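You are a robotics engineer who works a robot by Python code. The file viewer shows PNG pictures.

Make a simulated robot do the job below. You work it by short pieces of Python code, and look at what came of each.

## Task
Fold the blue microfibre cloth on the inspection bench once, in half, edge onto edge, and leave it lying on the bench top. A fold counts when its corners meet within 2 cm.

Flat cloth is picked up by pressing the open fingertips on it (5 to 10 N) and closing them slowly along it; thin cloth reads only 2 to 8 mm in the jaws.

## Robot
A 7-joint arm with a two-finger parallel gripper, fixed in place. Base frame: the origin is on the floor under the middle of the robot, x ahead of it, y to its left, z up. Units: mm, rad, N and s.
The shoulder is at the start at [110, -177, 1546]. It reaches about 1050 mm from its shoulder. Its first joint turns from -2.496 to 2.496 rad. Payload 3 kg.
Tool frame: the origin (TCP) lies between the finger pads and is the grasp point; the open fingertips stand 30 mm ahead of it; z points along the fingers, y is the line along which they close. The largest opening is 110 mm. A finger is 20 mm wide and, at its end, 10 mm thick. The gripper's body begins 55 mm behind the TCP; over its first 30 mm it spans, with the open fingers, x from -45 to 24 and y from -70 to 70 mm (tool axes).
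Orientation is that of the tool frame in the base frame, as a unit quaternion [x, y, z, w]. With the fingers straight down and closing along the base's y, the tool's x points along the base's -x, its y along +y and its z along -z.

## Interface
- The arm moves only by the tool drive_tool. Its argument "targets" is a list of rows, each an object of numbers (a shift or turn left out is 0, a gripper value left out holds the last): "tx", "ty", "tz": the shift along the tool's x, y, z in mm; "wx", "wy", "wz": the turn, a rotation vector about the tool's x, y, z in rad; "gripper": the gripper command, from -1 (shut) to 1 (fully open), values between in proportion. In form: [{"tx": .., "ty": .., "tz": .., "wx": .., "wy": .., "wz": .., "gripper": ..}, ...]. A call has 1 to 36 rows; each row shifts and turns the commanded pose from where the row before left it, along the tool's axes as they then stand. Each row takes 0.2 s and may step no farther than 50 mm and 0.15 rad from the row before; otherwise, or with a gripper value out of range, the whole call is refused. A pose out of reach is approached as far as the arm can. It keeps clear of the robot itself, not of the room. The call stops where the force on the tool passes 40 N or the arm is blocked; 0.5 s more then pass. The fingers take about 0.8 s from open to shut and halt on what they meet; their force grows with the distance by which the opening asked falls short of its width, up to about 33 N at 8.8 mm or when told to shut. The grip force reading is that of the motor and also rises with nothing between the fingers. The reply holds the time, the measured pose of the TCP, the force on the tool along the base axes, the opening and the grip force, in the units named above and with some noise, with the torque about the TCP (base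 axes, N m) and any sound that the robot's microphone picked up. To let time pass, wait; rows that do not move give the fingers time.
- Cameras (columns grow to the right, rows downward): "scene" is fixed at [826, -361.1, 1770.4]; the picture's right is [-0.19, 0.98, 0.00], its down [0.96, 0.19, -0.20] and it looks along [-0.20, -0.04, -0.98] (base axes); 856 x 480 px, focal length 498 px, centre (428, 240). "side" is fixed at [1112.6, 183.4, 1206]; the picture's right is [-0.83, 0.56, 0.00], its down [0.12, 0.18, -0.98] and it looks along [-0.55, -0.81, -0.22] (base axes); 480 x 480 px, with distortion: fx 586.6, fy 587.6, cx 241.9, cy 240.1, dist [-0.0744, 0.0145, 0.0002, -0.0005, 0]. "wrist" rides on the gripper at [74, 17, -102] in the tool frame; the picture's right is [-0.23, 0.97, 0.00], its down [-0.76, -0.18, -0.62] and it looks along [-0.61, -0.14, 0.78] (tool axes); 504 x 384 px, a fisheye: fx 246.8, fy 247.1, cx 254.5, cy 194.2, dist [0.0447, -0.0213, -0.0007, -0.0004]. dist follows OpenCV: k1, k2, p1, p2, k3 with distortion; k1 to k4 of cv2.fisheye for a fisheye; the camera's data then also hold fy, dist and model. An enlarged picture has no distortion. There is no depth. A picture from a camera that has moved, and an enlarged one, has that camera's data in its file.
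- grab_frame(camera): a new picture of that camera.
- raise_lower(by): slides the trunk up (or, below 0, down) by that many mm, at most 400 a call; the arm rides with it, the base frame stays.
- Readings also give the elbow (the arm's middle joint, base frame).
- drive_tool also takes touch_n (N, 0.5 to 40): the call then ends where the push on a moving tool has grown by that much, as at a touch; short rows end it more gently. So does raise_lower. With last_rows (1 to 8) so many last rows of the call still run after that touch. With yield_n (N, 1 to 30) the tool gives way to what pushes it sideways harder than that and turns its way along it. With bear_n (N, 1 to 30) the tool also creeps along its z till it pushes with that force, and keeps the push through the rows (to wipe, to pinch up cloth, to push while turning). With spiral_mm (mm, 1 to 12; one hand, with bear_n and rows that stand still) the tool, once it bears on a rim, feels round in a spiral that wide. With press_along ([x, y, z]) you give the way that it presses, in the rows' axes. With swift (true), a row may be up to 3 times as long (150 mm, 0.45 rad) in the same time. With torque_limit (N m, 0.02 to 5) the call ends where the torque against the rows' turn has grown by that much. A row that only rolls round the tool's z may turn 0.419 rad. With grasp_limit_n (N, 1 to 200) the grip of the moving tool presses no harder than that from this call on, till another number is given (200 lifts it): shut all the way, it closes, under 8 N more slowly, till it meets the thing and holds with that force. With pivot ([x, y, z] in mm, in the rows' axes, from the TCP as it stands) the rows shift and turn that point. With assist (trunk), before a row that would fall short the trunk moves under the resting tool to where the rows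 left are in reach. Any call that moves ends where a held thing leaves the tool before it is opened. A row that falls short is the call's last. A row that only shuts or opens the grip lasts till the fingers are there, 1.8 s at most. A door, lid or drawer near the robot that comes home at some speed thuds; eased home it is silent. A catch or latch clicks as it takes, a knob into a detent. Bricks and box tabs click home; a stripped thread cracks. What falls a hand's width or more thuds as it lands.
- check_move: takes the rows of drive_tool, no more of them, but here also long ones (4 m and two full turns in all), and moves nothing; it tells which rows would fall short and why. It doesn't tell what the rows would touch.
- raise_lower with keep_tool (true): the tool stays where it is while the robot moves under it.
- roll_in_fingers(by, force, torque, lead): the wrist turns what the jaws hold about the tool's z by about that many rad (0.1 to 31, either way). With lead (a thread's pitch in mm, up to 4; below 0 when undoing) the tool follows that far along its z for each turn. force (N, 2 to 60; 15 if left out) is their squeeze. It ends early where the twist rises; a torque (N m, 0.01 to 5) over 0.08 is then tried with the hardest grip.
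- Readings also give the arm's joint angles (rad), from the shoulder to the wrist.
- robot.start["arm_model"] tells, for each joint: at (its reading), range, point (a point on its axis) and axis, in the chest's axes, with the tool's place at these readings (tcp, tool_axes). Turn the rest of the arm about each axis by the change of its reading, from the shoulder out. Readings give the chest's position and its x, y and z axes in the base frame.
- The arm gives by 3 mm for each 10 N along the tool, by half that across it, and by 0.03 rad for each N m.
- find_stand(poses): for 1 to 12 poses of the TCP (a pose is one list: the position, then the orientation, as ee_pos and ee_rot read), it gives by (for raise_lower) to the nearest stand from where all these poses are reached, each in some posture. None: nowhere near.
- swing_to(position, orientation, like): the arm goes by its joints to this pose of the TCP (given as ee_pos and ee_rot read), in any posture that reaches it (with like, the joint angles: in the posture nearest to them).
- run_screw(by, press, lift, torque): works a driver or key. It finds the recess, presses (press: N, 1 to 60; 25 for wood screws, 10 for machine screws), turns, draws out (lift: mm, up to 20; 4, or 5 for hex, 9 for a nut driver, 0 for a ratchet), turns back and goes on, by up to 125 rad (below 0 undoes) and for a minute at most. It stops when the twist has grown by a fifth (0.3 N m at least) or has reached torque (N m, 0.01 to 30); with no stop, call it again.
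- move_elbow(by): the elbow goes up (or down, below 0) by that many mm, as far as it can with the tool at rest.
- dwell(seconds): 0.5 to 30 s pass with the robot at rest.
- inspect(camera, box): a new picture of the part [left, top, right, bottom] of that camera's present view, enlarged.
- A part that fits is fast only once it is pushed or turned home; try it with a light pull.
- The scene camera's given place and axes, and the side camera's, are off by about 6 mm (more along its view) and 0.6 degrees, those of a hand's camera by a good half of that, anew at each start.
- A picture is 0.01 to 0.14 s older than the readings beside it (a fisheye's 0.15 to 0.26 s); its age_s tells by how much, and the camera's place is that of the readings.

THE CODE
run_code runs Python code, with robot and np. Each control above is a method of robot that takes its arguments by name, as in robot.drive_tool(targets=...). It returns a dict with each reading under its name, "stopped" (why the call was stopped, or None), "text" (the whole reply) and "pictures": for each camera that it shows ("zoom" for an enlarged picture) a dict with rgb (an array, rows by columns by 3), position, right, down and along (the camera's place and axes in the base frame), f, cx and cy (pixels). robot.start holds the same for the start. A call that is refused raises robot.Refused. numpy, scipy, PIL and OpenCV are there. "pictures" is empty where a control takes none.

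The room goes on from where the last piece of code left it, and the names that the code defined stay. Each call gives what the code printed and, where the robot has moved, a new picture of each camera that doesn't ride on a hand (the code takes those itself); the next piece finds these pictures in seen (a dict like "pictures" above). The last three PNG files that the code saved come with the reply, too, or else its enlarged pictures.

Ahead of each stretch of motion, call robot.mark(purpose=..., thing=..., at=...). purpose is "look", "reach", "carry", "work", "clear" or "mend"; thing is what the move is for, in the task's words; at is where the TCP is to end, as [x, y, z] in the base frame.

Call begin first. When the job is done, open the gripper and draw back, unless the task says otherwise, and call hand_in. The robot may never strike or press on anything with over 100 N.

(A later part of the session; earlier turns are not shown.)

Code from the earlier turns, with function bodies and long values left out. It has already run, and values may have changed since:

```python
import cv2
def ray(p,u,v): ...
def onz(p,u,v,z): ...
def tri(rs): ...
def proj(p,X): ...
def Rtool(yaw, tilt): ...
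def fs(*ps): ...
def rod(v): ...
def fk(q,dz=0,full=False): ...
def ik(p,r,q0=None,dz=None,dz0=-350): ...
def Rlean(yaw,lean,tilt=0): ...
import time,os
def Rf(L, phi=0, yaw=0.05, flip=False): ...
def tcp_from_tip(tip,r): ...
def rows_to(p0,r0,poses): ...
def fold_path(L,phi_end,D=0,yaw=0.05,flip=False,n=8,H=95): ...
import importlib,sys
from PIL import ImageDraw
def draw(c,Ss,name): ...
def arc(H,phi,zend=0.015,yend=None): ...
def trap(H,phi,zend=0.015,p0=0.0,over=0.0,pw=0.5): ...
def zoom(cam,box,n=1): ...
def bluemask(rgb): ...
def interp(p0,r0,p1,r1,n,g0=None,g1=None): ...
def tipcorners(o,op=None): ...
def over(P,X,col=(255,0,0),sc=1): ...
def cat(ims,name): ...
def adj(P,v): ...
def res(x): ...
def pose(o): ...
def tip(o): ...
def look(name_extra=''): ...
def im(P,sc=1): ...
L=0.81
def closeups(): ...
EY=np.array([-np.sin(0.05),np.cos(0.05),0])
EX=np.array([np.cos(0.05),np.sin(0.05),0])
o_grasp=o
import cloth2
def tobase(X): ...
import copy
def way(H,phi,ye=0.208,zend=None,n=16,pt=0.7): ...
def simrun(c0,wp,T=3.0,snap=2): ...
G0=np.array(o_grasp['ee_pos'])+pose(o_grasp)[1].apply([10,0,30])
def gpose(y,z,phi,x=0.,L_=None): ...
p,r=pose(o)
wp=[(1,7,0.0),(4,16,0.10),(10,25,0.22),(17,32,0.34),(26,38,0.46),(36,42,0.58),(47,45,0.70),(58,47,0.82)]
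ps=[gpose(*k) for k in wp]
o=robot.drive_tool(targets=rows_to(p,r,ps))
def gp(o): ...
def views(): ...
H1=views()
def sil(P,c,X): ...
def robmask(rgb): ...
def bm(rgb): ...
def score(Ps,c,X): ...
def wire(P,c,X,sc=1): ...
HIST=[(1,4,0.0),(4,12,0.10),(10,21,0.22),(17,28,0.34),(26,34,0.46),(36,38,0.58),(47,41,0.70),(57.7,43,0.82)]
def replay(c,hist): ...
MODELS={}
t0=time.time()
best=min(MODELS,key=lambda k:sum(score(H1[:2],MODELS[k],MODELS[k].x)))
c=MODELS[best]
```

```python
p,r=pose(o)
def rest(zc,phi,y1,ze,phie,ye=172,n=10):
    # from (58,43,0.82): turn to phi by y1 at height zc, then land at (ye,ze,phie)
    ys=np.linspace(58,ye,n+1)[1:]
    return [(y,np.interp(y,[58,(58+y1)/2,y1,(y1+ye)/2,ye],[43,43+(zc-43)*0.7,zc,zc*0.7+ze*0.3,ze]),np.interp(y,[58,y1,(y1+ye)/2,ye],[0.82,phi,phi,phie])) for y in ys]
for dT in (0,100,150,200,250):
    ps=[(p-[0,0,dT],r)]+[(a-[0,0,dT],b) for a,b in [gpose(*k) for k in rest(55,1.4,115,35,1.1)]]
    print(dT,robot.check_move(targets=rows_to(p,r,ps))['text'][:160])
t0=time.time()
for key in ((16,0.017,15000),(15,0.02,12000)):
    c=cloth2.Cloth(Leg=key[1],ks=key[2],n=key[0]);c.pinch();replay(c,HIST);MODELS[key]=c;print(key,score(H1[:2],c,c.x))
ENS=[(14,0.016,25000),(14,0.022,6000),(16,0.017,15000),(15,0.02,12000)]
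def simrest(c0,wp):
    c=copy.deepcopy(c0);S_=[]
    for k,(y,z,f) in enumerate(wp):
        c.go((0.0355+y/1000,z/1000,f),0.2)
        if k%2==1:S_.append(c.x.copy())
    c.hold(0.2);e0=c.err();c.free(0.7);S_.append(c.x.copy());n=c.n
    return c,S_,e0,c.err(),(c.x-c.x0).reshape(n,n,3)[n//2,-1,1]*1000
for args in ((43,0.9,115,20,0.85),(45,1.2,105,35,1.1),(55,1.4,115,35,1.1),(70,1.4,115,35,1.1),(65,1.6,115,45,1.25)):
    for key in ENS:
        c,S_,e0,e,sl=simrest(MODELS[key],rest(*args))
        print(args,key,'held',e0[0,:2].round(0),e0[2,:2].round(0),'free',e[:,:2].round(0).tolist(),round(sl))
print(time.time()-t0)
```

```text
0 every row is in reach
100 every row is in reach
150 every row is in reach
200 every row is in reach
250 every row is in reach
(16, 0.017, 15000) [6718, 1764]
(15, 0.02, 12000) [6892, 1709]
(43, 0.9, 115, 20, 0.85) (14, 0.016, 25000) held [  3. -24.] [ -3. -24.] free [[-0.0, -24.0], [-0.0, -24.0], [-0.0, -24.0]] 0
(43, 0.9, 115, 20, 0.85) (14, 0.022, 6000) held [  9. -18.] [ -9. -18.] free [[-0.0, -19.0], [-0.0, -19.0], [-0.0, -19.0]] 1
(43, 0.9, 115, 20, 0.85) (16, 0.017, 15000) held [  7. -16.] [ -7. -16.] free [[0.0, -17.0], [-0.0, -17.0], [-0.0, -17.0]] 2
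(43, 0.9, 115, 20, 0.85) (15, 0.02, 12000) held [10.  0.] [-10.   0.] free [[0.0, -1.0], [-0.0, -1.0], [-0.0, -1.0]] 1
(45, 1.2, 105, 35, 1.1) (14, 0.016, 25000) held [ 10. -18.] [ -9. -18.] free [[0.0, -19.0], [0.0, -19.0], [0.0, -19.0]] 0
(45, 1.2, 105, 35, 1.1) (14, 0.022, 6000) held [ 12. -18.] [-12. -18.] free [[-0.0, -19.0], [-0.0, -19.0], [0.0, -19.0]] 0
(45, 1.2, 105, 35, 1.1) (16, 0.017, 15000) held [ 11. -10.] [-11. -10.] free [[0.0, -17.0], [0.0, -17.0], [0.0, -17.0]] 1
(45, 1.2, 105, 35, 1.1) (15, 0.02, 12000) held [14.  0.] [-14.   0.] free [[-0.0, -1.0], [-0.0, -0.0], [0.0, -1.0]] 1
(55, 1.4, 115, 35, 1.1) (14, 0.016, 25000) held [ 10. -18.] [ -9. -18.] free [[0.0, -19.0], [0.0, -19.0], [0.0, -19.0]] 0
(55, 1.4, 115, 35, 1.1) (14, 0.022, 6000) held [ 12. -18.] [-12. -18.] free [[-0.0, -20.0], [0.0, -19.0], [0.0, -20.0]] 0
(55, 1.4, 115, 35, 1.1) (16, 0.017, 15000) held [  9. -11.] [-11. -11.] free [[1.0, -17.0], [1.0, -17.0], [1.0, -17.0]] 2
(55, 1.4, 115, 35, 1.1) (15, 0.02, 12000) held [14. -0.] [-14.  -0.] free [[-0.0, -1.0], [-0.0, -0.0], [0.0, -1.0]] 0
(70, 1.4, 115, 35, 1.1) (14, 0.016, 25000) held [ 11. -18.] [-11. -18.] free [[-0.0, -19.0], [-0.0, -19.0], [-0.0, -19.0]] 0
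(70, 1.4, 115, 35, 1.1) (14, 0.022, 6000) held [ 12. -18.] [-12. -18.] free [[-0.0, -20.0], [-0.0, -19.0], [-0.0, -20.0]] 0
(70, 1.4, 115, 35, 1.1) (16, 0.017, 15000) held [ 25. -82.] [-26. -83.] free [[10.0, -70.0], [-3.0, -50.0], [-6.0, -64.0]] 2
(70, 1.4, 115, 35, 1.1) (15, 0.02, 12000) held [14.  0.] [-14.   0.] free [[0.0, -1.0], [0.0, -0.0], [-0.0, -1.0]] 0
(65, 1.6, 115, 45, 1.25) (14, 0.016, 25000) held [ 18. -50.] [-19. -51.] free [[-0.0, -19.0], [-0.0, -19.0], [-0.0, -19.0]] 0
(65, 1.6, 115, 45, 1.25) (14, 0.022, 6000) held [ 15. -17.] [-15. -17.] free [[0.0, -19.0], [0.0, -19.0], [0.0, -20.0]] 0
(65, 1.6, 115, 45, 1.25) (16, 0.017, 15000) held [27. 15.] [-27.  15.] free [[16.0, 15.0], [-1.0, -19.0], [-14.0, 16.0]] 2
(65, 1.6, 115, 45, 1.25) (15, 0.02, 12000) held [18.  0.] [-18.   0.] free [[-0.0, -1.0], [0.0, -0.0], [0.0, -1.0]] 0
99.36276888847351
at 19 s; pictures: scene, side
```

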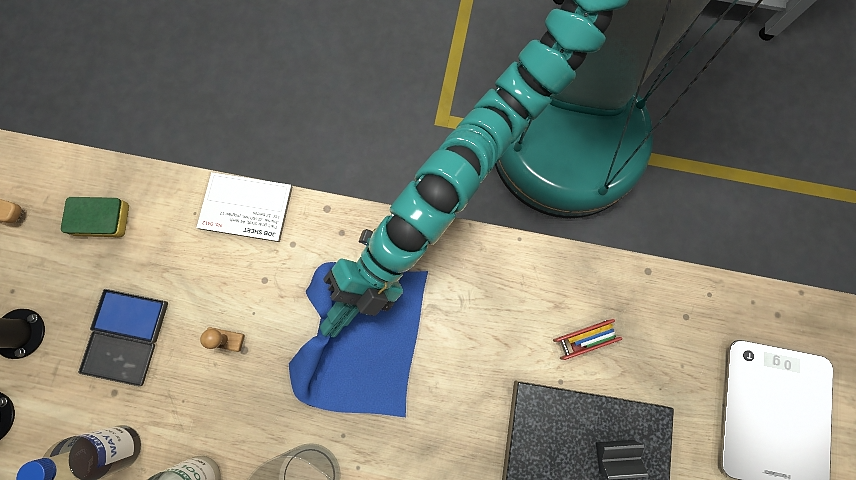

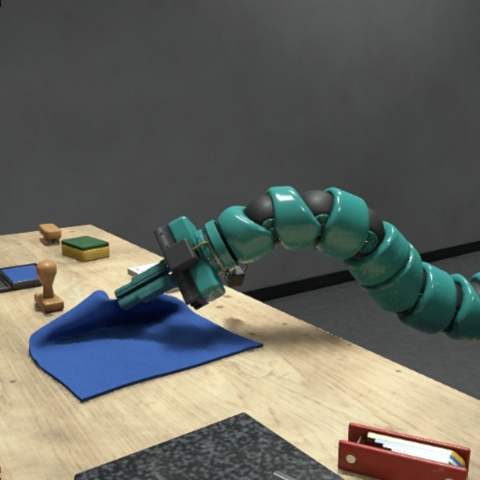

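```python
o=robot.raise_lower(by=140,keep_tool=True);print(o['text'],gp(o))
if o['stopped'] is None and o['opening']>2:
    p,r=pose(o)
    wp=[(68,45,0.90),(80,46,1.0),(92,47,1.08),(104,47,1.14),(116,47,1.17),(128,46,1.17),(139,44,1.16),(148,42,1.14)]
    ps=[gpose(*k) for k in wp]
    c=robot.check_move(targets=rows_to(p,r,ps));print(c['text'])
    if c['text'].startswith('every'):
        o=robot.drive_tool(targets=rows_to(p,r,ps));print(o['text'],gp(o))
H2=views();o_h2=o
```

```text
time_s: 21.3
ee_pos: [806.9, -510.7, 964.4]
ee_rot: [-0.183, 0.84, -0.355, 0.368]
ft_force: [1.2, 0.5, -0.7]
torque: [0.13, -0.02, 0.02]
opening: 4.3
finger_force: 33.3
joint angles: [0.211, 0.239, 0.166, 0.321, 0.017, -0.325, -0.719]
elbow: [438.5, -329.7, 1010.0]
trunk travel left (down, up): [-699.0, 191.0]
chest position: [1.9, -2.2, 1306.8]
chest axes: [[1.0, 0.0, -0.0019], [0.0, 1.0, 0.0021], [0.0019, -0.0021, 1.0]] [ 0.6  57.55 42.78]
every row is in reach
time_s: 23.4
ee_pos: [801.7, -415.0, 958.1]
ee_rot: [-0.23, 0.767, -0.489, 0.346]
ft_force: [0.1, 0.5, -0.1]
torque: [0.09, 0.02, -0.01]
opening: 4.2
finger_force: 33.0
joint angles: [-0.047, 0.18, 0.187, 0.347, -0.478, -0.302, -0.456]
elbow: [417.4, -251.7, 967.0]
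joints allow a turn about the tool's z of: [3.665, -2.967]
trunk travel left (down, up): [-699.0, 191.0]
chest position: [1.9, -1.7, 1306.5]
chest axes: [[1.0, 0.0, -0.0019], [0.0, 1.0, 0.0018], [0.0019, -0.0018, 1.0]] [  0.25 148.27  44.15]
at 24 s; pictures: scene, side, a.png, b.png, c.png
```

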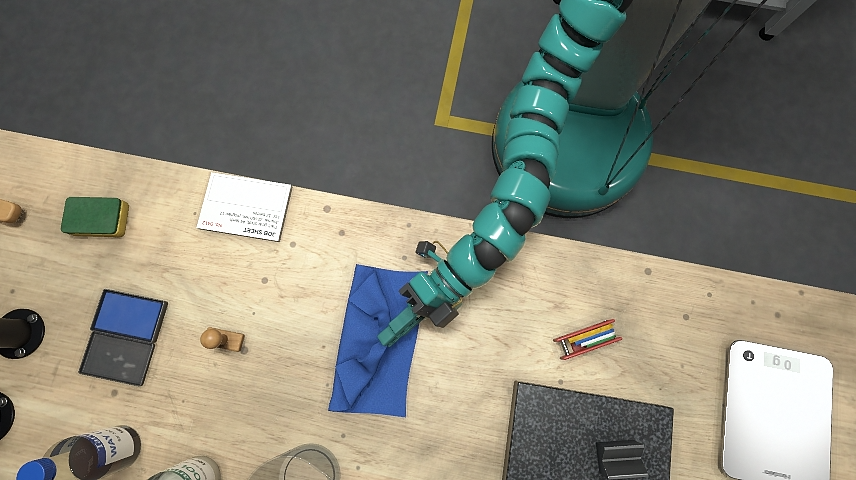

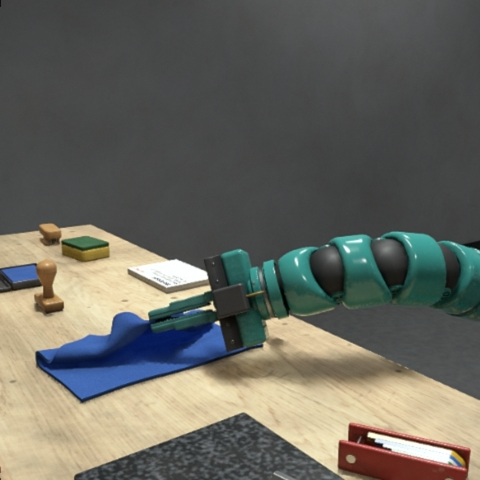

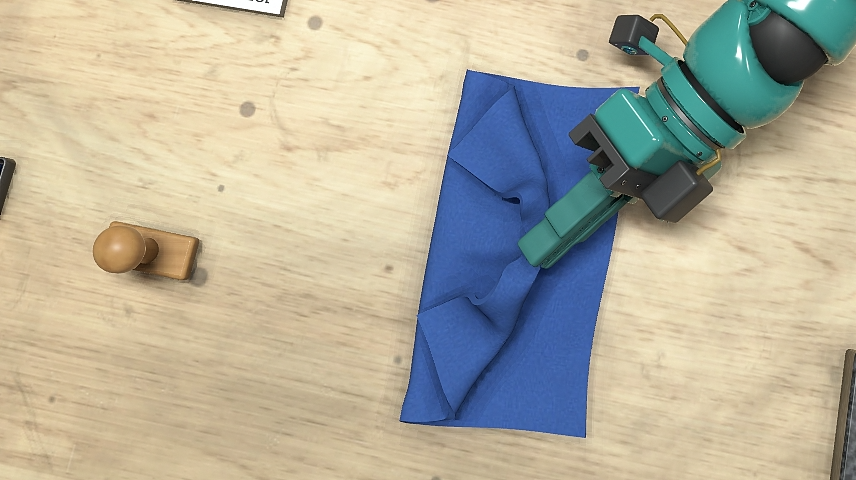

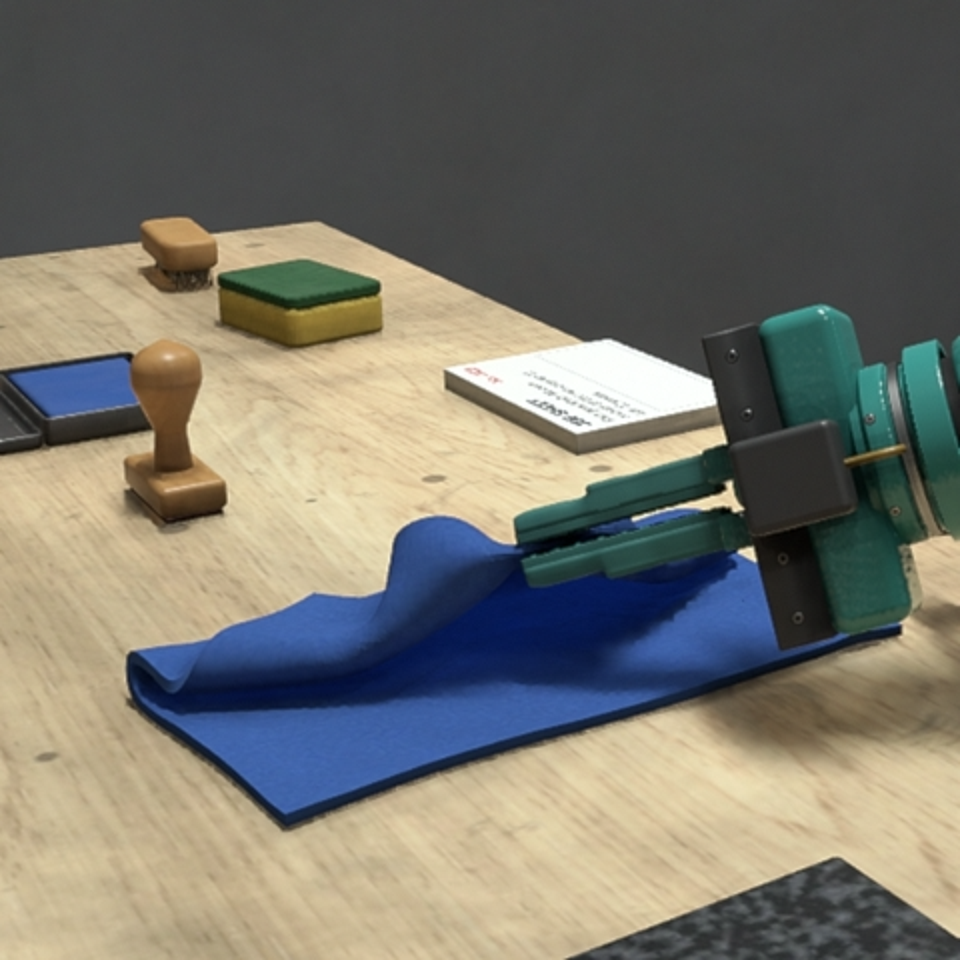

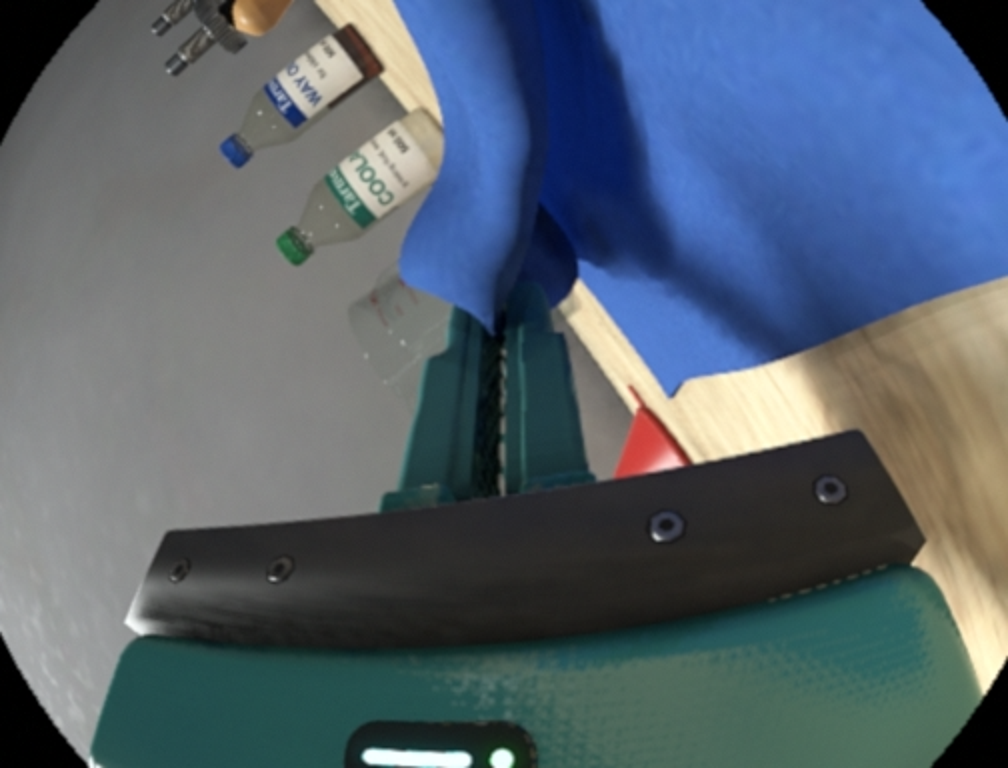

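```python
HIST2=[(68,45,0.90),(80,47,1.0),(92,48,1.08),(104,49,1.14),(116,49,1.17),(128,48,1.17),(139,46,1.16),(148.3,44,1.14)]
job='''
import sys,pickle,numpy as np,cloth2
from multiprocessing import Pool
HIST=%r
HIST2=%r
def replay(c,hist):
    for y,z,f in hist:c.go((0.0355+y/1000,z/1000,f),0.2)
    c.hold(0.3)
def f(kw):
    c=cloth2.Cloth(**kw);c.pinch();X0=c.x.copy();replay(c,HIST);X1=c.x.copy();replay(c,HIST2);return kw,X0,X1,c
if __name__=='__main__':
    kws=pickle.load(open('kws.pk','rb'))
    with Pool(2) as P:pickle.dump(P.map(f,kws),open('fit.pk','wb'))
'''%(HIST,HIST2)
open('fitjob.py','w').write(job)
import pickle,subprocess
kws=[dict(n=n_,Leg=Leg,ks=ks,mu2=0.8,mu=0.8) for n_ in (14,16) for Leg in (0.012,0.016,0.02) for ks in (1000,4000,15000)]
def fit(kws):
    pickle.dump(kws,open('kws.pk','wb'));t0=time.time()
    rr=subprocess.run([sys.executable,'fitjob.py'],capture_output=True,text=True,env=dict(os.environ,OMP_NUM_THREADS='1',OPENBLAS_NUM_THREADS='1'));print(rr.stderr[-500:],time.time()-t0)
    F=pickle.load(open('fit.pk','rb'))
    for kw,X0,X1,c in F:
        n=c.n;a=proj(H1[0],tobase(X1).reshape(n,n,3)[[0,-1],0]);b=proj(H2[0],tobase(c.x).reshape(n,n,3)[[0,-1],0])
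        print(kw,score(H1[:2],c,X1),score(H2[:2],c,c.x),a.round(0).tolist(),b.round(0).tolist())
    return F
F1=fit(kws)
print('real',[(345,134),(305,308)],[(449,155),(418,313)])
cat([im(zoom('scene',[335,255,415,345])),im(zoom('scene',[315,335,395,425]))],'a.png')
cat([im(zoom('side',[25,300,115,390])),im(zoom('side',[90,280,180,370])),im(zoom('side',[150,280,240,370]))],'b.png')
```

```text
70.7695894241333
{'n': 14, 'Leg': 0.012, 'ks': 1000, 'mu2': 0.8, 'mu': 0.8} [5657, 5405] [8054, 2405] [[331.0, 114.0], [290.0, 316.0]] [[484.0, 105.0], [414.0, 316.0]]
{'n': 14, 'Leg': 0.012, 'ks': 4000, 'mu2': 0.8, 'mu': 0.8} [8537, 3720] [4613, 2688] [[367.0, 93.0], [317.0, 347.0]] [[549.0, 96.0], [487.0, 399.0]]
{'n': 14, 'Leg': 0.012, 'ks': 15000, 'mu2': 0.8, 'mu': 0.8} [9513, 3136] [4294, 2847] [[360.0, 107.0], [316.0, 332.0]] [[524.0, 100.0], [513.0, 410.0]]
{'n': 14, 'Leg': 0.016, 'ks': 1000, 'mu2': 0.8, 'mu': 0.8} [5885, 4578] [8130, 2300] [[327.0, 115.0], [287.0, 312.0]] [[460.0, 130.0], [414.0, 313.0]]
{'n': 14, 'Leg': 0.016, 'ks': 4000, 'mu2': 0.8, 'mu': 0.8} [6591, 5006] [4626, 3666] [[342.0, 118.0], [302.0, 314.0]] [[559.0, 95.0], [509.0, 405.0]]
{'n': 14, 'Leg': 0.016, 'ks': 15000, 'mu2': 0.8, 'mu': 0.8} [5717, 2034] [4704, 3358] [[341.0, 119.0], [302.0, 313.0]] [[513.0, 101.0], [464.0, 384.0]]
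{'n': 14, 'Leg': 0.02, 'ks': 1000, 'mu2': 0.8, 'mu': 0.8} [6648, 3694] [7388, 2292] [[332.0, 120.0], [294.0, 309.0]] [[437.0, 149.0], [417.0, 317.0]]
{'n': 14, 'Leg': 0.02, 'ks': 4000, 'mu2': 0.8, 'mu': 0.8} [5634, 2538] [4611, 2565] [[331.0, 122.0], [294.0, 307.0]] [[609.0, 112.0], [431.0, 351.0]]
{'n': 14, 'Leg': 0.02, 'ks': 15000, 'mu2': 0.8, 'mu': 0.8} [5159, 1376] [4692, 3043] [[340.0, 120.0], [302.0, 312.0]] [[611.0, 105.0], [564.0, 411.0]]
{'n': 16, 'Leg': 0.012, 'ks': 1000, 'mu2': 0.8, 'mu': 0.8} [6274, 5207] [10277, 2335] [[325.0, 113.0], [285.0, 314.0]] [[439.0, 144.0], [414.0, 339.0]]
{'n': 16, 'Leg': 0.012, 'ks': 4000, 'mu2': 0.8, 'mu': 0.8} [7597, 4821] [7464, 1949] [[352.0, 105.0], [306.0, 329.0]] [[527.0, 96.0], [477.0, 395.0]]
{'n': 16, 'Leg': 0.012, 'ks': 15000, 'mu2': 0.8, 'mu': 0.8} [7100, 2766] [4274, 3817] [[344.0, 113.0], [302.0, 319.0]] [[573.0, 94.0], [522.0, 411.0]]
{'n': 16, 'Leg': 0.016, 'ks': 1000, 'mu2': 0.8, 'mu': 0.8} [6693, 4521] [10517, 2054] [[329.0, 117.0], [290.0, 311.0]] [[527.0, 112.0], [474.0, 375.0]]
{'n': 16, 'Leg': 0.016, 'ks': 4000, 'mu2': 0.8, 'mu': 0.8} [5721, 3554] [8009, 1901] [[330.0, 116.0], [290.0, 312.0]] [[527.0, 93.0], [476.0, 397.0]]
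{'n': 16, 'Leg': 0.016, 'ks': 15000, 'mu2': 0.8, 'mu': 0.8} [6613, 1996] [4330, 3445] [[337.0, 114.0], [296.0, 316.0]] [[615.0, 112.0], [570.0, 406.0]]
{'n': 16, 'Leg': 0.02, 'ks': 1000, 'mu2': 0.8, 'mu': 0.8} [7559, 4057] [10467, 2338] [[333.0, 119.0], [294.0, 310.0]] [[437.0, 150.0], [399.0, 273.0]]
{'n': 16, 'Leg': 0.02, 'ks': 4000, 'mu2': 0.8, 'mu': 0.8} [7079, 2573] [8224, 1870] [[327.0, 115.0], [287.0, 312.0]] [[573.0, 100.0], [524.0, 405.0]]
{'n': 16, 'Leg': 0.02, 'ks': 15000, 'mu2': 0.8, 'mu': 0.8} [6180, 1293] [4357, 3383] [[340.0, 114.0], [299.0, 317.0]] [[615.0, 109.0], [569.0, 408.0]]
real [(345, 134), (305, 308)] [(449, 155), (418, 313)]
at 24 s; pictures: a.png, b.png
```

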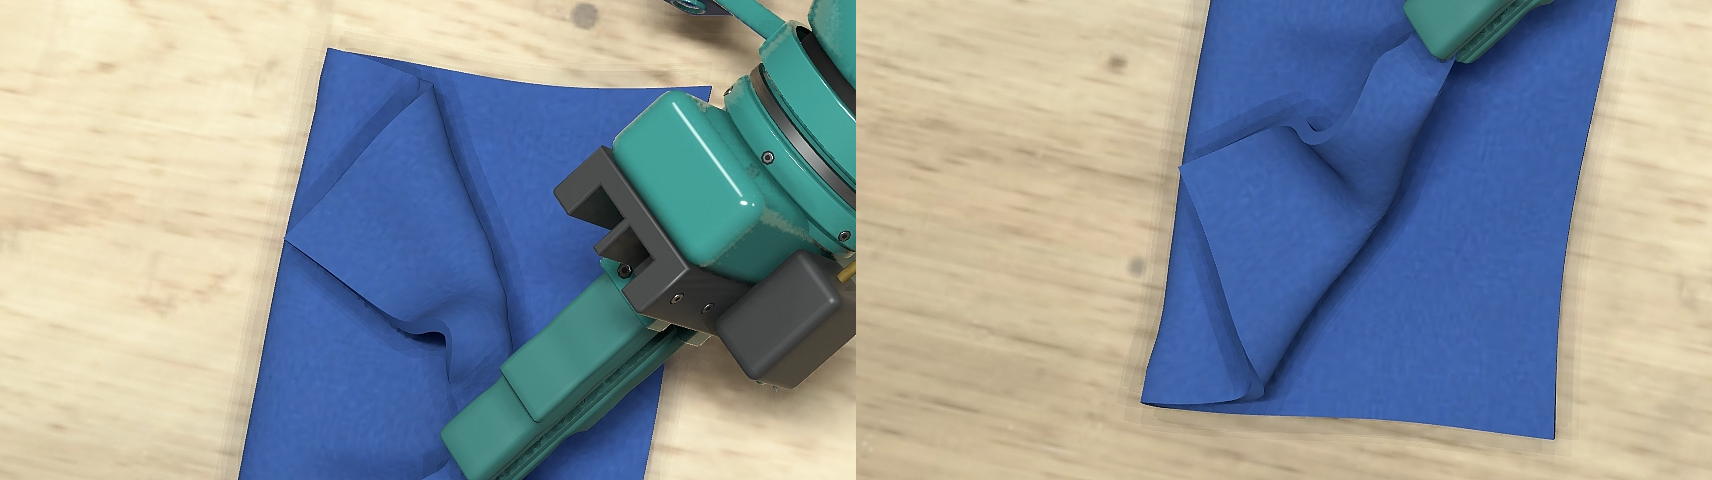

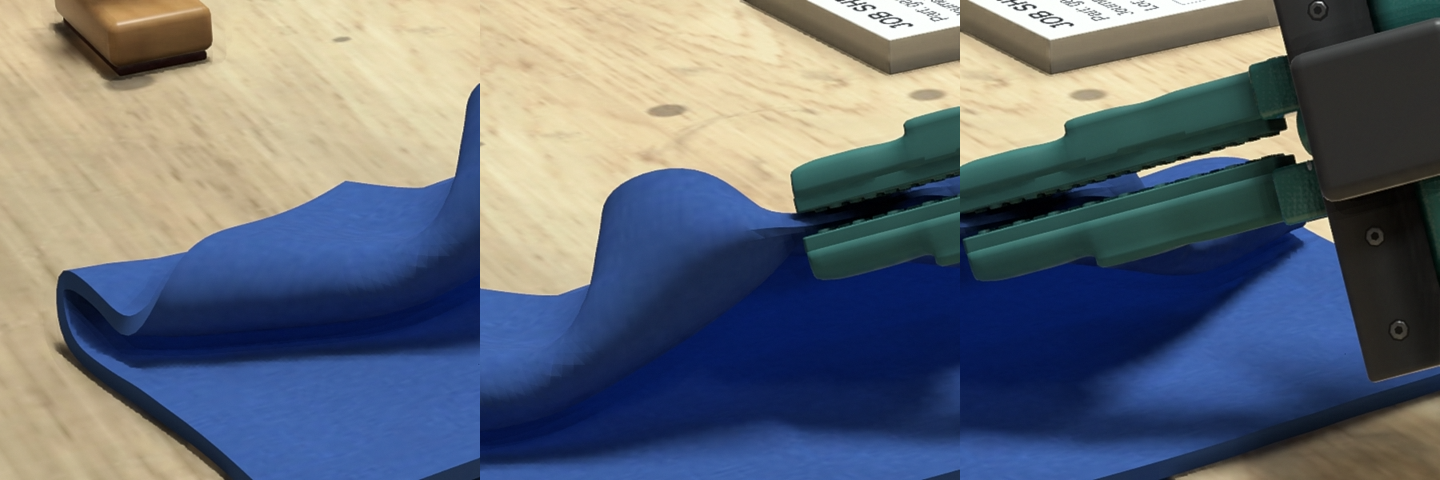

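```python
import shutil,importlib.util
print({k:shutil.which(k) for k in('gcc','cc','clang','g++')},importlib.util.find_spec('numba') is not None)
for i,k in enumerate((6,15)):
    kw,X0,X1,c=F1[k];print(kw)
    cat([wire(H2[0],c,c.x),wire(H2[1],c,c.x,2).crop((0,400,960,880))],f'w{i}.png')
```

```text
{'gcc': None, 'cc': None, 'clang': None, 'g++': None} False
{'n': 14, 'Leg': 0.02, 'ks': 1000, 'mu2': 0.8, 'mu': 0.8}
{'n': 16, 'Leg': 0.02, 'ks': 1000, 'mu2': 0.8, 'mu': 0.8}
at 24 s; pictures: w0.png, w1.png
```

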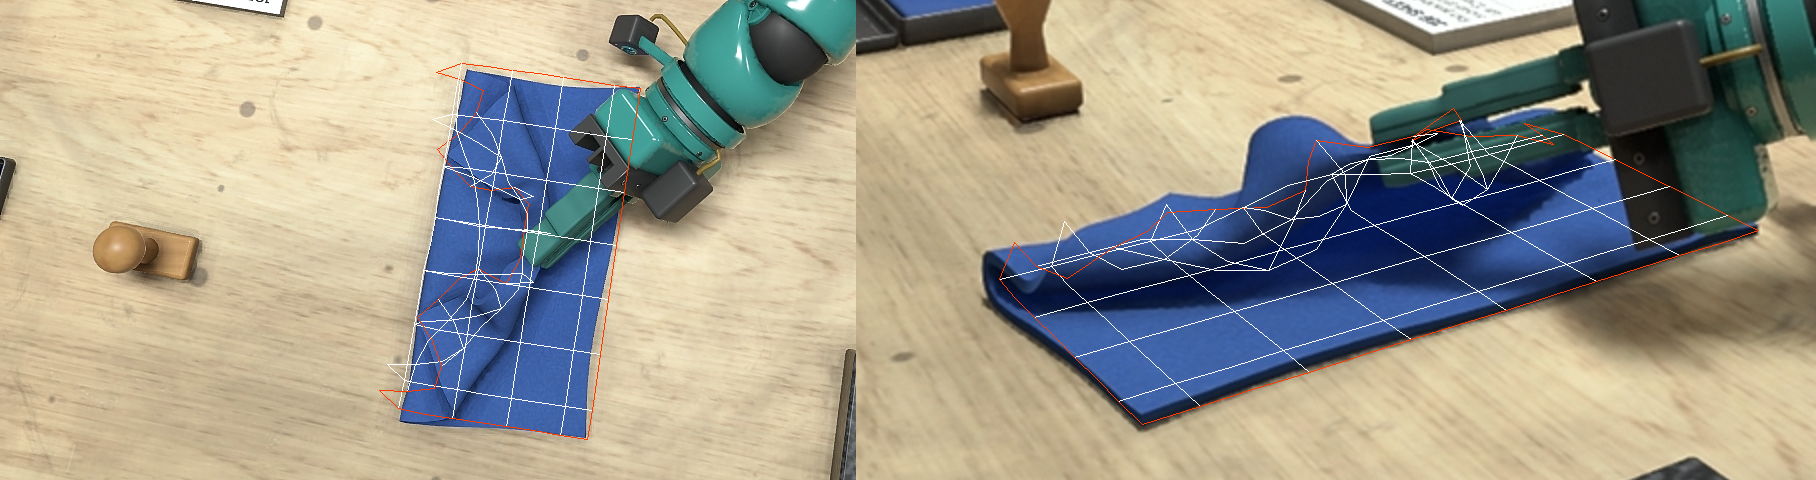

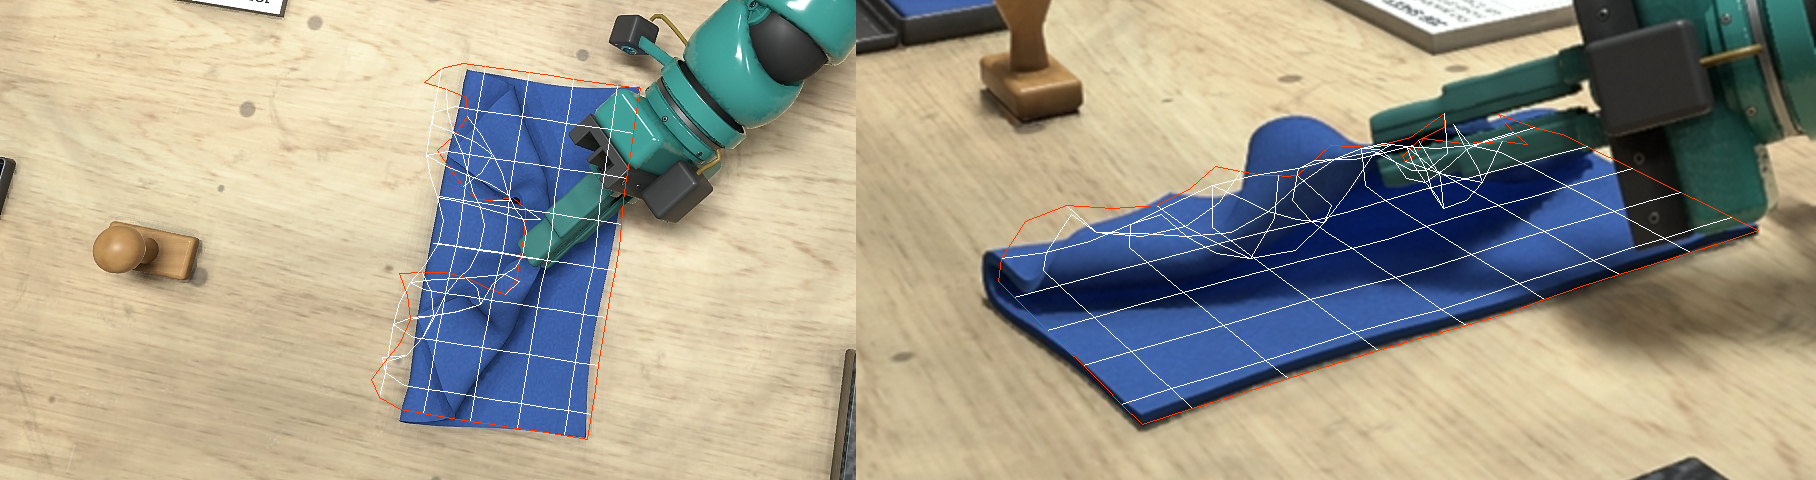

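```python
src=open('cloth2.py').read()
src=src.replace("selfc=True,damp=4.):","selfc=True,damp=4.,kb=0.,kd=0.,gw=1):")
src=src.replace("s.n=n;s.W=W;","s.gw=gw;s.n=n;s.W=W;")
src=src.replace("                if i<n-1 and j<n-1:\n","""                if kb and i<n-2:E.append((id(i,j),id(i+2,j)));k.append(kb)
                if kb and j<n-2:E.append((id(i,j),id(i,j+2)));k.append(kb)
                if kd and i<n-2 and j<n-2:E+=[(id(i,j),id(i+2,j+2)),(id(i+2,j),id(i,j+2))];k+=[kd,kd]
                if i<n-1 and j<n-1:
""")
src=src.replace("0.003*s.k+3","np.minimum(0.003*s.k+1,60)")
src=src.replace("cols=[m,m+1] if n%2==0 else [m]","cols=[m,m+1] if n%2==0 else ([m] if s.gw==1 else [m-1,m,m+1])")
open('cloth3.py','w').write(src)
job='''
import sys,pickle,numpy as np,cloth3,os
from multiprocessing import Pool
HIST=%r
HIST2=%r
def replay(c,hist):
    for y,z,f in hist:c.go((0.0355+y/1000,z/1000,f),0.2)
    c.hold(0.3)
def f(a):
    i,kw=a
    try:
        c=cloth3.Cloth(**kw);c.pinch();X0=c.x.copy();replay(c,HIST);X1=c.x.copy();replay(c,HIST2)
        pickle.dump((kw,X0,X1,c),open('fits/%%d.pk'%%i,'wb'))
    except Exception as e:print(e)
if __name__=='__main__':
    kws=pickle.load(open('kws.pk','rb'))
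    with Pool(2) as P:P.map(f,kws,1)
'''%(HIST,HIST2)
open('fitjob.py','w').write(job);os.makedirs('fits',exist_ok=True)
rng=np.random.default_rng(0);lu=lambda a,b:float(np.exp(rng.uniform(np.log(a),np.log(b))))
kws=[]
for i in range(120):
    kws.append((i,dict(n=int(rng.choice([13,14,15,16,17])),Leg=round(rng.uniform(0.008,0.023),4),ks=round(lu(800,40000)),kb=round(lu(200,8000)),kd=round(rng.choice([0,lu(100,3000)])),tw=round(lu(0.3,2),2),mu=0.8,mu2=round(rng.uniform(0.3,1),2),gw=int(rng.choice([1,3])))))
ENV=dict(os.environ,OMP_NUM_THREADS='1',OPENBLAS_NUM_THREADS='1')
pickle.dump(kws,open('kws.pk','wb'));proc=subprocess.Popen([sys.executable,'fitjob.py'],env=ENV,stdout=subprocess.DEVNULL,stderr=subprocess.DEVNULL)
time.sleep(100);print(len(os.listdir('fits')))
```

```text
31
at 24 s; pictures: none, as the robot has not moved
```

```python
import cloth3
from scipy.interpolate import CubicSpline
LM=dict(c1=np.array([(345,134),(305,308)]),c2=np.array([(449,155),(418,313)]),fold=np.array([(467,70),(401,421)]),cre=np.array([(515,87),(455,419)]))
def marks(c,X):
    n=c.n;Xb=X.reshape(n,n,3);F=[];C=[]
    for i in (0,n-1):
        q=CubicSpline(range(n),Xb[i])(np.linspace(n-1,0,200));k=3
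        while k<199 and q[k+1,1]<q[k,1]:k+=1
        F.append(q[k])
        while k<199 and q[k+1,1]>=q[k,1]:k+=1
        C.append(q[k])
    return proj(H2[0],tobase(np.array(F))),proj(H2[0],tobase(np.array(C)))
SC={}
def scoreall():
    for fn in os.listdir('fits'):
        i=int(fn[:-3])
        if i in SC:continue
        try:kw,X0,X1,c=pickle.load(open('fits/'+fn,'rb'))
        except Exception:continue
        n=c.n
        if not np.isfinite(c.x).all():continue
        a=proj(H1[0],tobase(X1).reshape(n,n,3)[[0,-1],0]);b=proj(H2[0],tobase(c.x).reshape(n,n,3)[[0,-1],0]);F,C=marks(c,c.x)
        e=[np.linalg.norm(u-LM[k],axis=1).mean() for u,k in((a,'c1'),(b,'c2'),(F,'fold'),(C,'cre'))]+[score(H1[1:2],c,X1)[0]/200,score(H2[1:2],c,c.x)[0]/100]
        SC[i]=(sum(e),np.array(e).round(0),kw)
    for i in sorted(SC,key=lambda i:SC[i][0])[:12]:print(i,round(SC[i][0]),SC[i][1],SC[i][2])
    print(len(SC),proc.poll())
t0=time.time()
while proc.poll() is None and time.time()-t0<240:time.sleep(5)
scoreall()
```

```text
39 64 [10.  7. 10. 11. 11. 15.] {'n': 15, 'Leg': 0.0144, 'ks': 4198, 'kb': 1739, 'kd': 0, 'tw': 1.1, 'mu': 0.8, 'mu2': 0.88, 'gw': 3}
94 69 [ 6. 14. 10. 14.  7. 17.] {'n': 13, 'Leg': 0.0219, 'ks': 1747, 'kb': 1588, 'kd': 0, 'tw': 1.53, 'mu': 0.8, 'mu2': 0.63, 'gw': 3}
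77 74 [20.  5. 11. 11. 12. 16.] {'n': 15, 'Leg': 0.0138, 'ks': 8739, 'kb': 2318, 'kd': 0, 'tw': 0.9, 'mu': 0.8, 'mu2': 0.82, 'gw': 1}
96 95 [ 6. 16. 25. 24. 10. 15.] {'n': 13, 'Leg': 0.0172, 'ks': 2311, 'kb': 828, 'kd': 0, 'tw': 1.27, 'mu': 0.8, 'mu2': 0.9, 'gw': 3}
27 97 [14. 24. 10. 16. 13. 21.] {'n': 16, 'Leg': 0.0109, 'ks': 7666, 'kb': 1844, 'kd': 0, 'tw': 0.77, 'mu': 0.8, 'mu2': 0.82, 'gw': 1}
84 103 [ 9. 15. 25. 25. 14. 15.] {'n': 13, 'Leg': 0.0221, 'ks': 883, 'kb': 395, 'kd': 0, 'tw': 1.2, 'mu': 0.8, 'mu2': 0.67, 'gw': 3}
74 105 [10. 15. 17. 35.  9. 18.] {'n': 15, 'Leg': 0.0209, 'ks': 2306, 'kb': 2398, 'kd': 0, 'tw': 0.99, 'mu': 0.8, 'mu2': 0.93, 'gw': 3}
2 108 [25. 10. 17. 20. 13. 22.] {'n': 17, 'Leg': 0.0209, 'ks': 6653, 'kb': 604, 'kd': 0, 'tw': 0.32, 'mu': 0.8, 'mu2': 0.39, 'gw': 1}
31 111 [14.  9. 22. 38. 12. 16.] {'n': 15, 'Leg': 0.0198, 'ks': 1150, 'kb': 1691, 'kd': 196, 'tw': 0.76, 'mu': 0.8, 'mu2': 0.99, 'gw': 3}
48 114 [26. 15. 17. 12. 16. 27.] {'n': 17, 'Leg': 0.0168, 'ks': 5162, 'kb': 515, 'kd': 128, 'tw': 0.31, 'mu': 0.8, 'mu2': 0.71, 'gw': 1}
66 118 [20. 40. 10. 22. 12. 14.] {'n': 17, 'Leg': 0.0165, 'ks': 37834, 'kb': 970, 'kd': 0, 'tw': 0.35, 'mu': 0.8, 'mu2': 0.91, 'gw': 1}
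20 123 [ 7. 12. 27. 40. 18. 18.] {'n': 13, 'Leg': 0.0135, 'ks': 1088, 'kb': 2221, 'kd': 0, 'tw': 1.14, 'mu': 0.8, 'mu2': 0.96, 'gw': 3}
98 None
at 24 s; pictures: none, as the robot has not moved
```

```python
t0=time.time()
while proc.poll() is None and time.time()-t0<150:time.sleep(3)
scoreall()
top=sorted(SC,key=lambda i:SC[i][0])[:5]
for j,i in enumerate(top[:3]):
    kw,X0,X1,c=pickle.load(open(f'fits/{i}.pk','rb'))
    cat([wire(H2[0],c,c.x).crop((300,0,756,480)),wire(H2[1],c,c.x,2).crop((0,400,960,880))],f'w{j}.png')
kws=[]
for i in range(120,200):
    b=dict(SC[top[rng.integers(0,3)]][2])
    b['Leg']=round(b['Leg']*np.exp(rng.normal(0,0.12)),4)
    for k in('ks','kb'):b[k]=round(b[k]*np.exp(rng.normal(0,0.4)))
    b['tw']=round(b['tw']*np.exp(rng.normal(0,0.3)),2);b['mu2']=round(rng.uniform(0.5,1),2);b['n']=int(rng.choice([13,14,15,15,16,17]));b['gw']=int(rng.choice([1,3]))
    kws.append((i,b))
pickle.dump(kws,open('kws.pk','wb'));proc=subprocess.Popen([sys.executable,'fitjob.py'],env=ENV,stdout=subprocess.DEVNULL,stderr=subprocess.DEVNULL)
```

```text
39 64 [10.  7. 10. 11. 11. 15.] {'n': 15, 'Leg': 0.0144, 'ks': 4198, 'kb': 1739, 'kd': 0, 'tw': 1.1, 'mu': 0.8, 'mu2': 0.88, 'gw': 3}
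94 69 [ 6. 14. 10. 14.  7. 17.] {'n': 13, 'Leg': 0.0219, 'ks': 1747, 'kb': 1588, 'kd': 0, 'tw': 1.53, 'mu': 0.8, 'mu2': 0.63, 'gw': 3}
77 74 [20.  5. 11. 11. 12. 16.] {'n': 15, 'Leg': 0.0138, 'ks': 8739, 'kb': 2318, 'kd': 0, 'tw': 0.9, 'mu': 0.8, 'mu2': 0.82, 'gw': 1}
96 95 [ 6. 16. 25. 24. 10. 15.] {'n': 13, 'Leg': 0.0172, 'ks': 2311, 'kb': 828, 'kd': 0, 'tw': 1.27, 'mu': 0.8, 'mu2': 0.9, 'gw': 3}
27 97 [14. 24. 10. 16. 13. 21.] {'n': 16, 'Leg': 0.0109, 'ks': 7666, 'kb': 1844, 'kd': 0, 'tw': 0.77, 'mu': 0.8, 'mu2': 0.82, 'gw': 1}
84 103 [ 9. 15. 25. 25. 14. 15.] {'n': 13, 'Leg': 0.0221, 'ks': 883, 'kb': 395, 'kd': 0, 'tw': 1.2, 'mu': 0.8, 'mu2': 0.67, 'gw': 3}
74 105 [10. 15. 17. 35.  9. 18.] {'n': 15, 'Leg': 0.0209, 'ks': 2306, 'kb': 2398, 'kd': 0, 'tw': 0.99, 'mu': 0.8, 'mu2': 0.93, 'gw': 3}
2 108 [25. 10. 17. 20. 13. 22.] {'n': 17, 'Leg': 0.0209, 'ks': 6653, 'kb': 604, 'kd': 0, 'tw': 0.32, 'mu': 0.8, 'mu2': 0.39, 'gw': 1}
31 111 [14.  9. 22. 38. 12. 16.] {'n': 15, 'Leg': 0.0198, 'ks': 1150, 'kb': 1691, 'kd': 196, 'tw': 0.76, 'mu': 0.8, 'mu2': 0.99, 'gw': 3}
48 114 [26. 15. 17. 12. 16. 27.] {'n': 17, 'Leg': 0.0168, 'ks': 5162, 'kb': 515, 'kd': 128, 'tw': 0.31, 'mu': 0.8, 'mu2': 0.71, 'gw': 1}
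66 118 [20. 40. 10. 22. 12. 14.] {'n': 17, 'Leg': 0.0165, 'ks': 37834, 'kb': 970, 'kd': 0, 'tw': 0.35, 'mu': 0.8, 'mu2': 0.91, 'gw': 1}
119 120 [20. 19.  9. 34. 11. 26.] {'n': 15, 'Leg': 0.0124, 'ks': 6309, 'kb': 4657, 'kd': 184, 'tw': 0.91, 'mu': 0.8, 'mu2': 0.84, 'gw': 1}
120 0
at 24 s; pictures: w0.png, w1.png, w2.png
```

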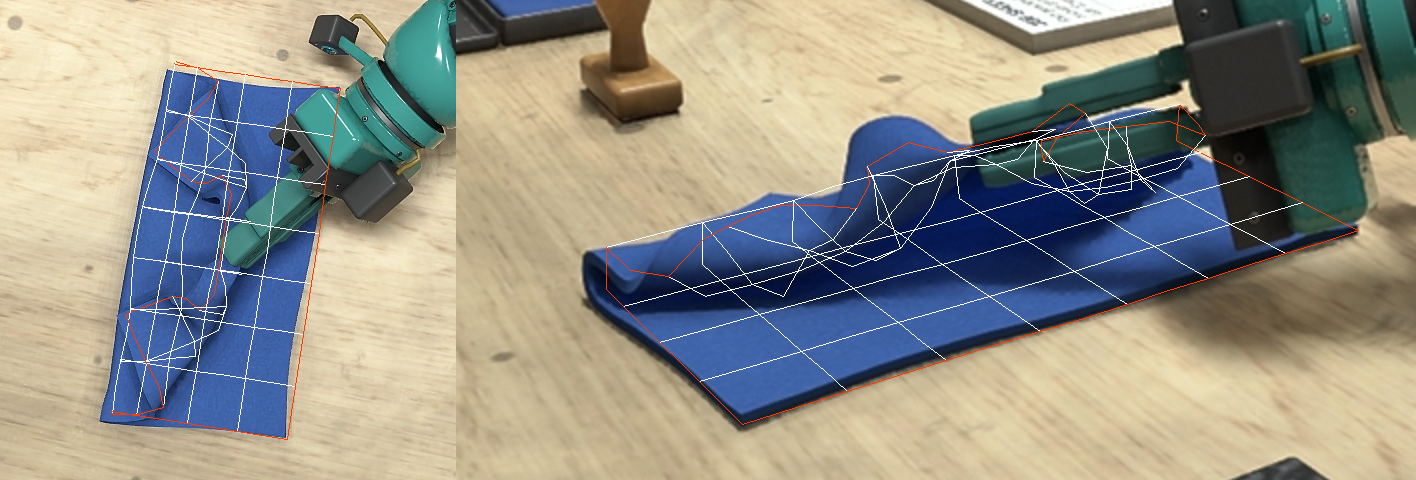

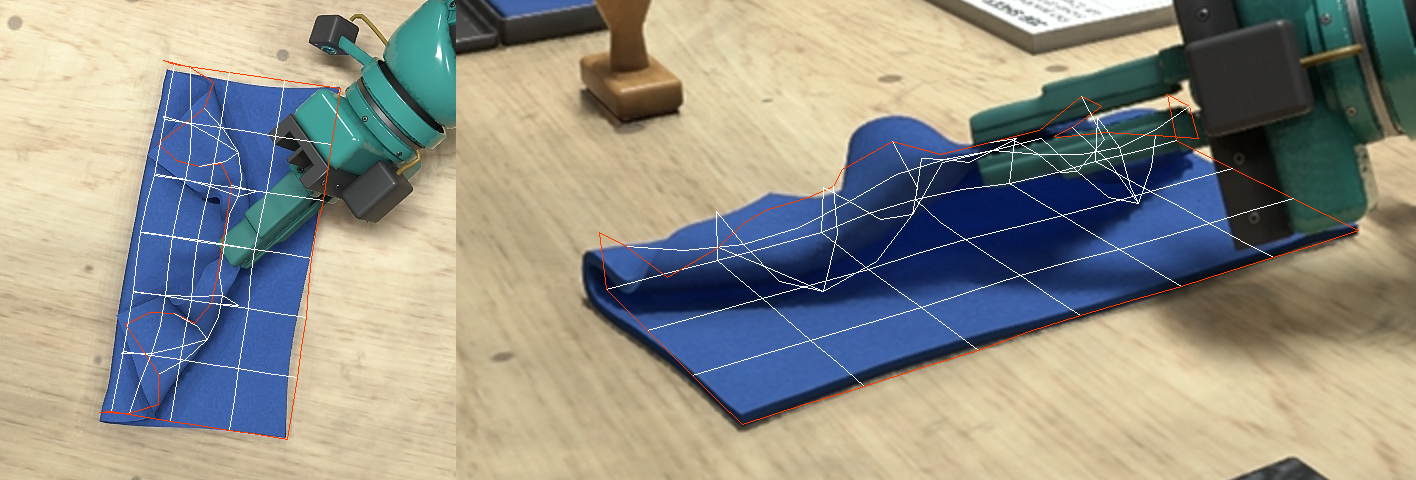

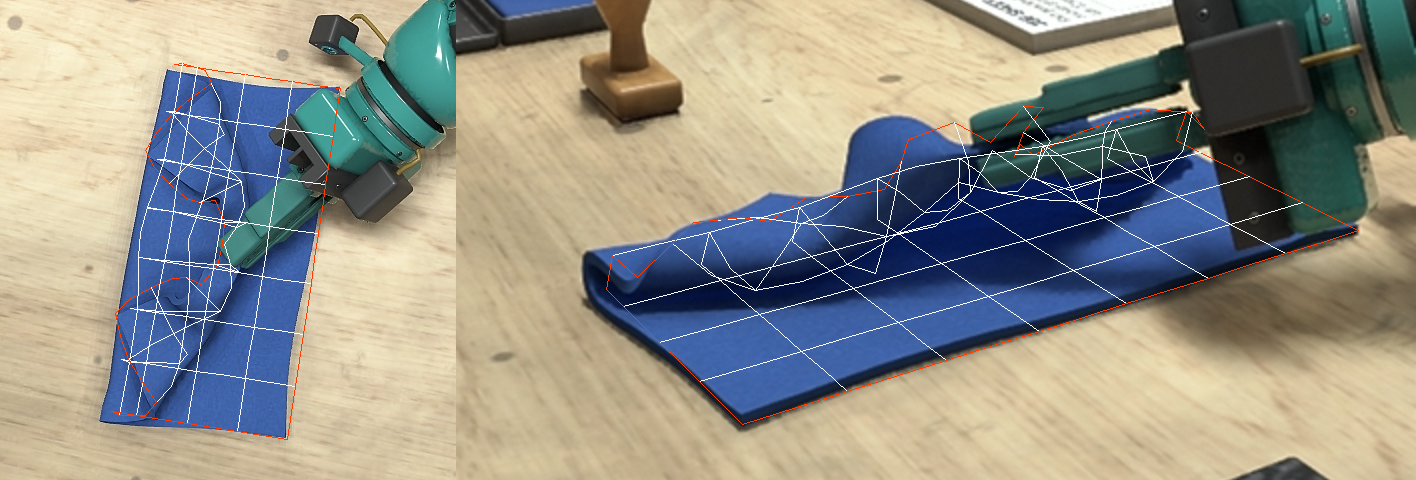

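```python
t0=time.time()
while proc.poll() is None and time.time()-t0<290:time.sleep(3)
scoreall()
```

```text
39 64 [10.  7. 10. 11. 11. 15.] {'n': 15, 'Leg': 0.0144, 'ks': 4198, 'kb': 1739, 'kd': 0, 'tw': 1.1, 'mu': 0.8, 'mu2': 0.88, 'gw': 3}
129 65 [13.  3. 11. 12. 11. 15.] {'n': 13, 'Leg': np.float64(0.0134), 'ks': 4691, 'kb': 1993, 'kd': 0, 'tw': np.float64(1.05), 'mu': 0.8, 'mu2': 0.78, 'gw': 1}
124 66 [13.  6.  9. 12. 11. 14.] {'n': 16, 'Leg': np.float64(0.0121), 'ks': 8139, 'kb': 3028, 'kd': 0, 'tw': np.float64(0.82), 'mu': 0.8, 'mu2': 0.85, 'gw': 3}
167 68 [12. 10.  9. 10. 12. 15.] {'n': 15, 'Leg': np.float64(0.0161), 'ks': 2921, 'kb': 2457, 'kd': 0, 'tw': np.float64(1.09), 'mu': 0.8, 'mu2': 0.83, 'gw': 3}
94 69 [ 6. 14. 10. 14.  7. 17.] {'n': 13, 'Leg': 0.0219, 'ks': 1747, 'kb': 1588, 'kd': 0, 'tw': 1.53, 'mu': 0.8, 'mu2': 0.63, 'gw': 3}
191 70 [11.  6. 14. 15.  9. 15.] {'n': 14, 'Leg': np.float64(0.0125), 'ks': 6435, 'kb': 3777, 'kd': 0, 'tw': np.float64(1.14), 'mu': 0.8, 'mu2': 0.98, 'gw': 1}
77 74 [20.  5. 11. 11. 12. 16.] {'n': 15, 'Leg': 0.0138, 'ks': 8739, 'kb': 2318, 'kd': 0, 'tw': 0.9, 'mu': 0.8, 'mu2': 0.82, 'gw': 1}
156 85 [13. 17.  9. 16. 13. 17.] {'n': 17, 'Leg': np.float64(0.0141), 'ks': 5357, 'kb': 2605, 'kd': 0, 'tw': np.float64(0.66), 'mu': 0.8, 'mu2': 0.98, 'gw': 3}
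96 95 [ 6. 16. 25. 24. 10. 15.] {'n': 13, 'Leg': 0.0172, 'ks': 2311, 'kb': 828, 'kd': 0, 'tw': 1.27, 'mu': 0.8, 'mu2': 0.9, 'gw': 3}
164 96 [16.  9. 19. 24. 12. 16.] {'n': 17, 'Leg': np.float64(0.0161), 'ks': 3123, 'kb': 2313, 'kd': 0, 'tw': np.float64(1.35), 'mu': 0.8, 'mu2': 0.77, 'gw': 3}
27 97 [14. 24. 10. 16. 13. 21.] {'n': 16, 'Leg': 0.0109, 'ks': 7666, 'kb': 1844, 'kd': 0, 'tw': 0.77, 'mu': 0.8, 'mu2': 0.82, 'gw': 1}
193 101 [ 7. 43. 10. 22.  7. 13.] {'n': 15, 'Leg': np.float64(0.0177), 'ks': 7540, 'kb': 1157, 'kd': 0, 'tw': np.float64(1.25), 'mu': 0.8, 'mu2': 0.92, 'gw': 3}
200 0
at 24 s; pictures: none, as the robot has not moved
```

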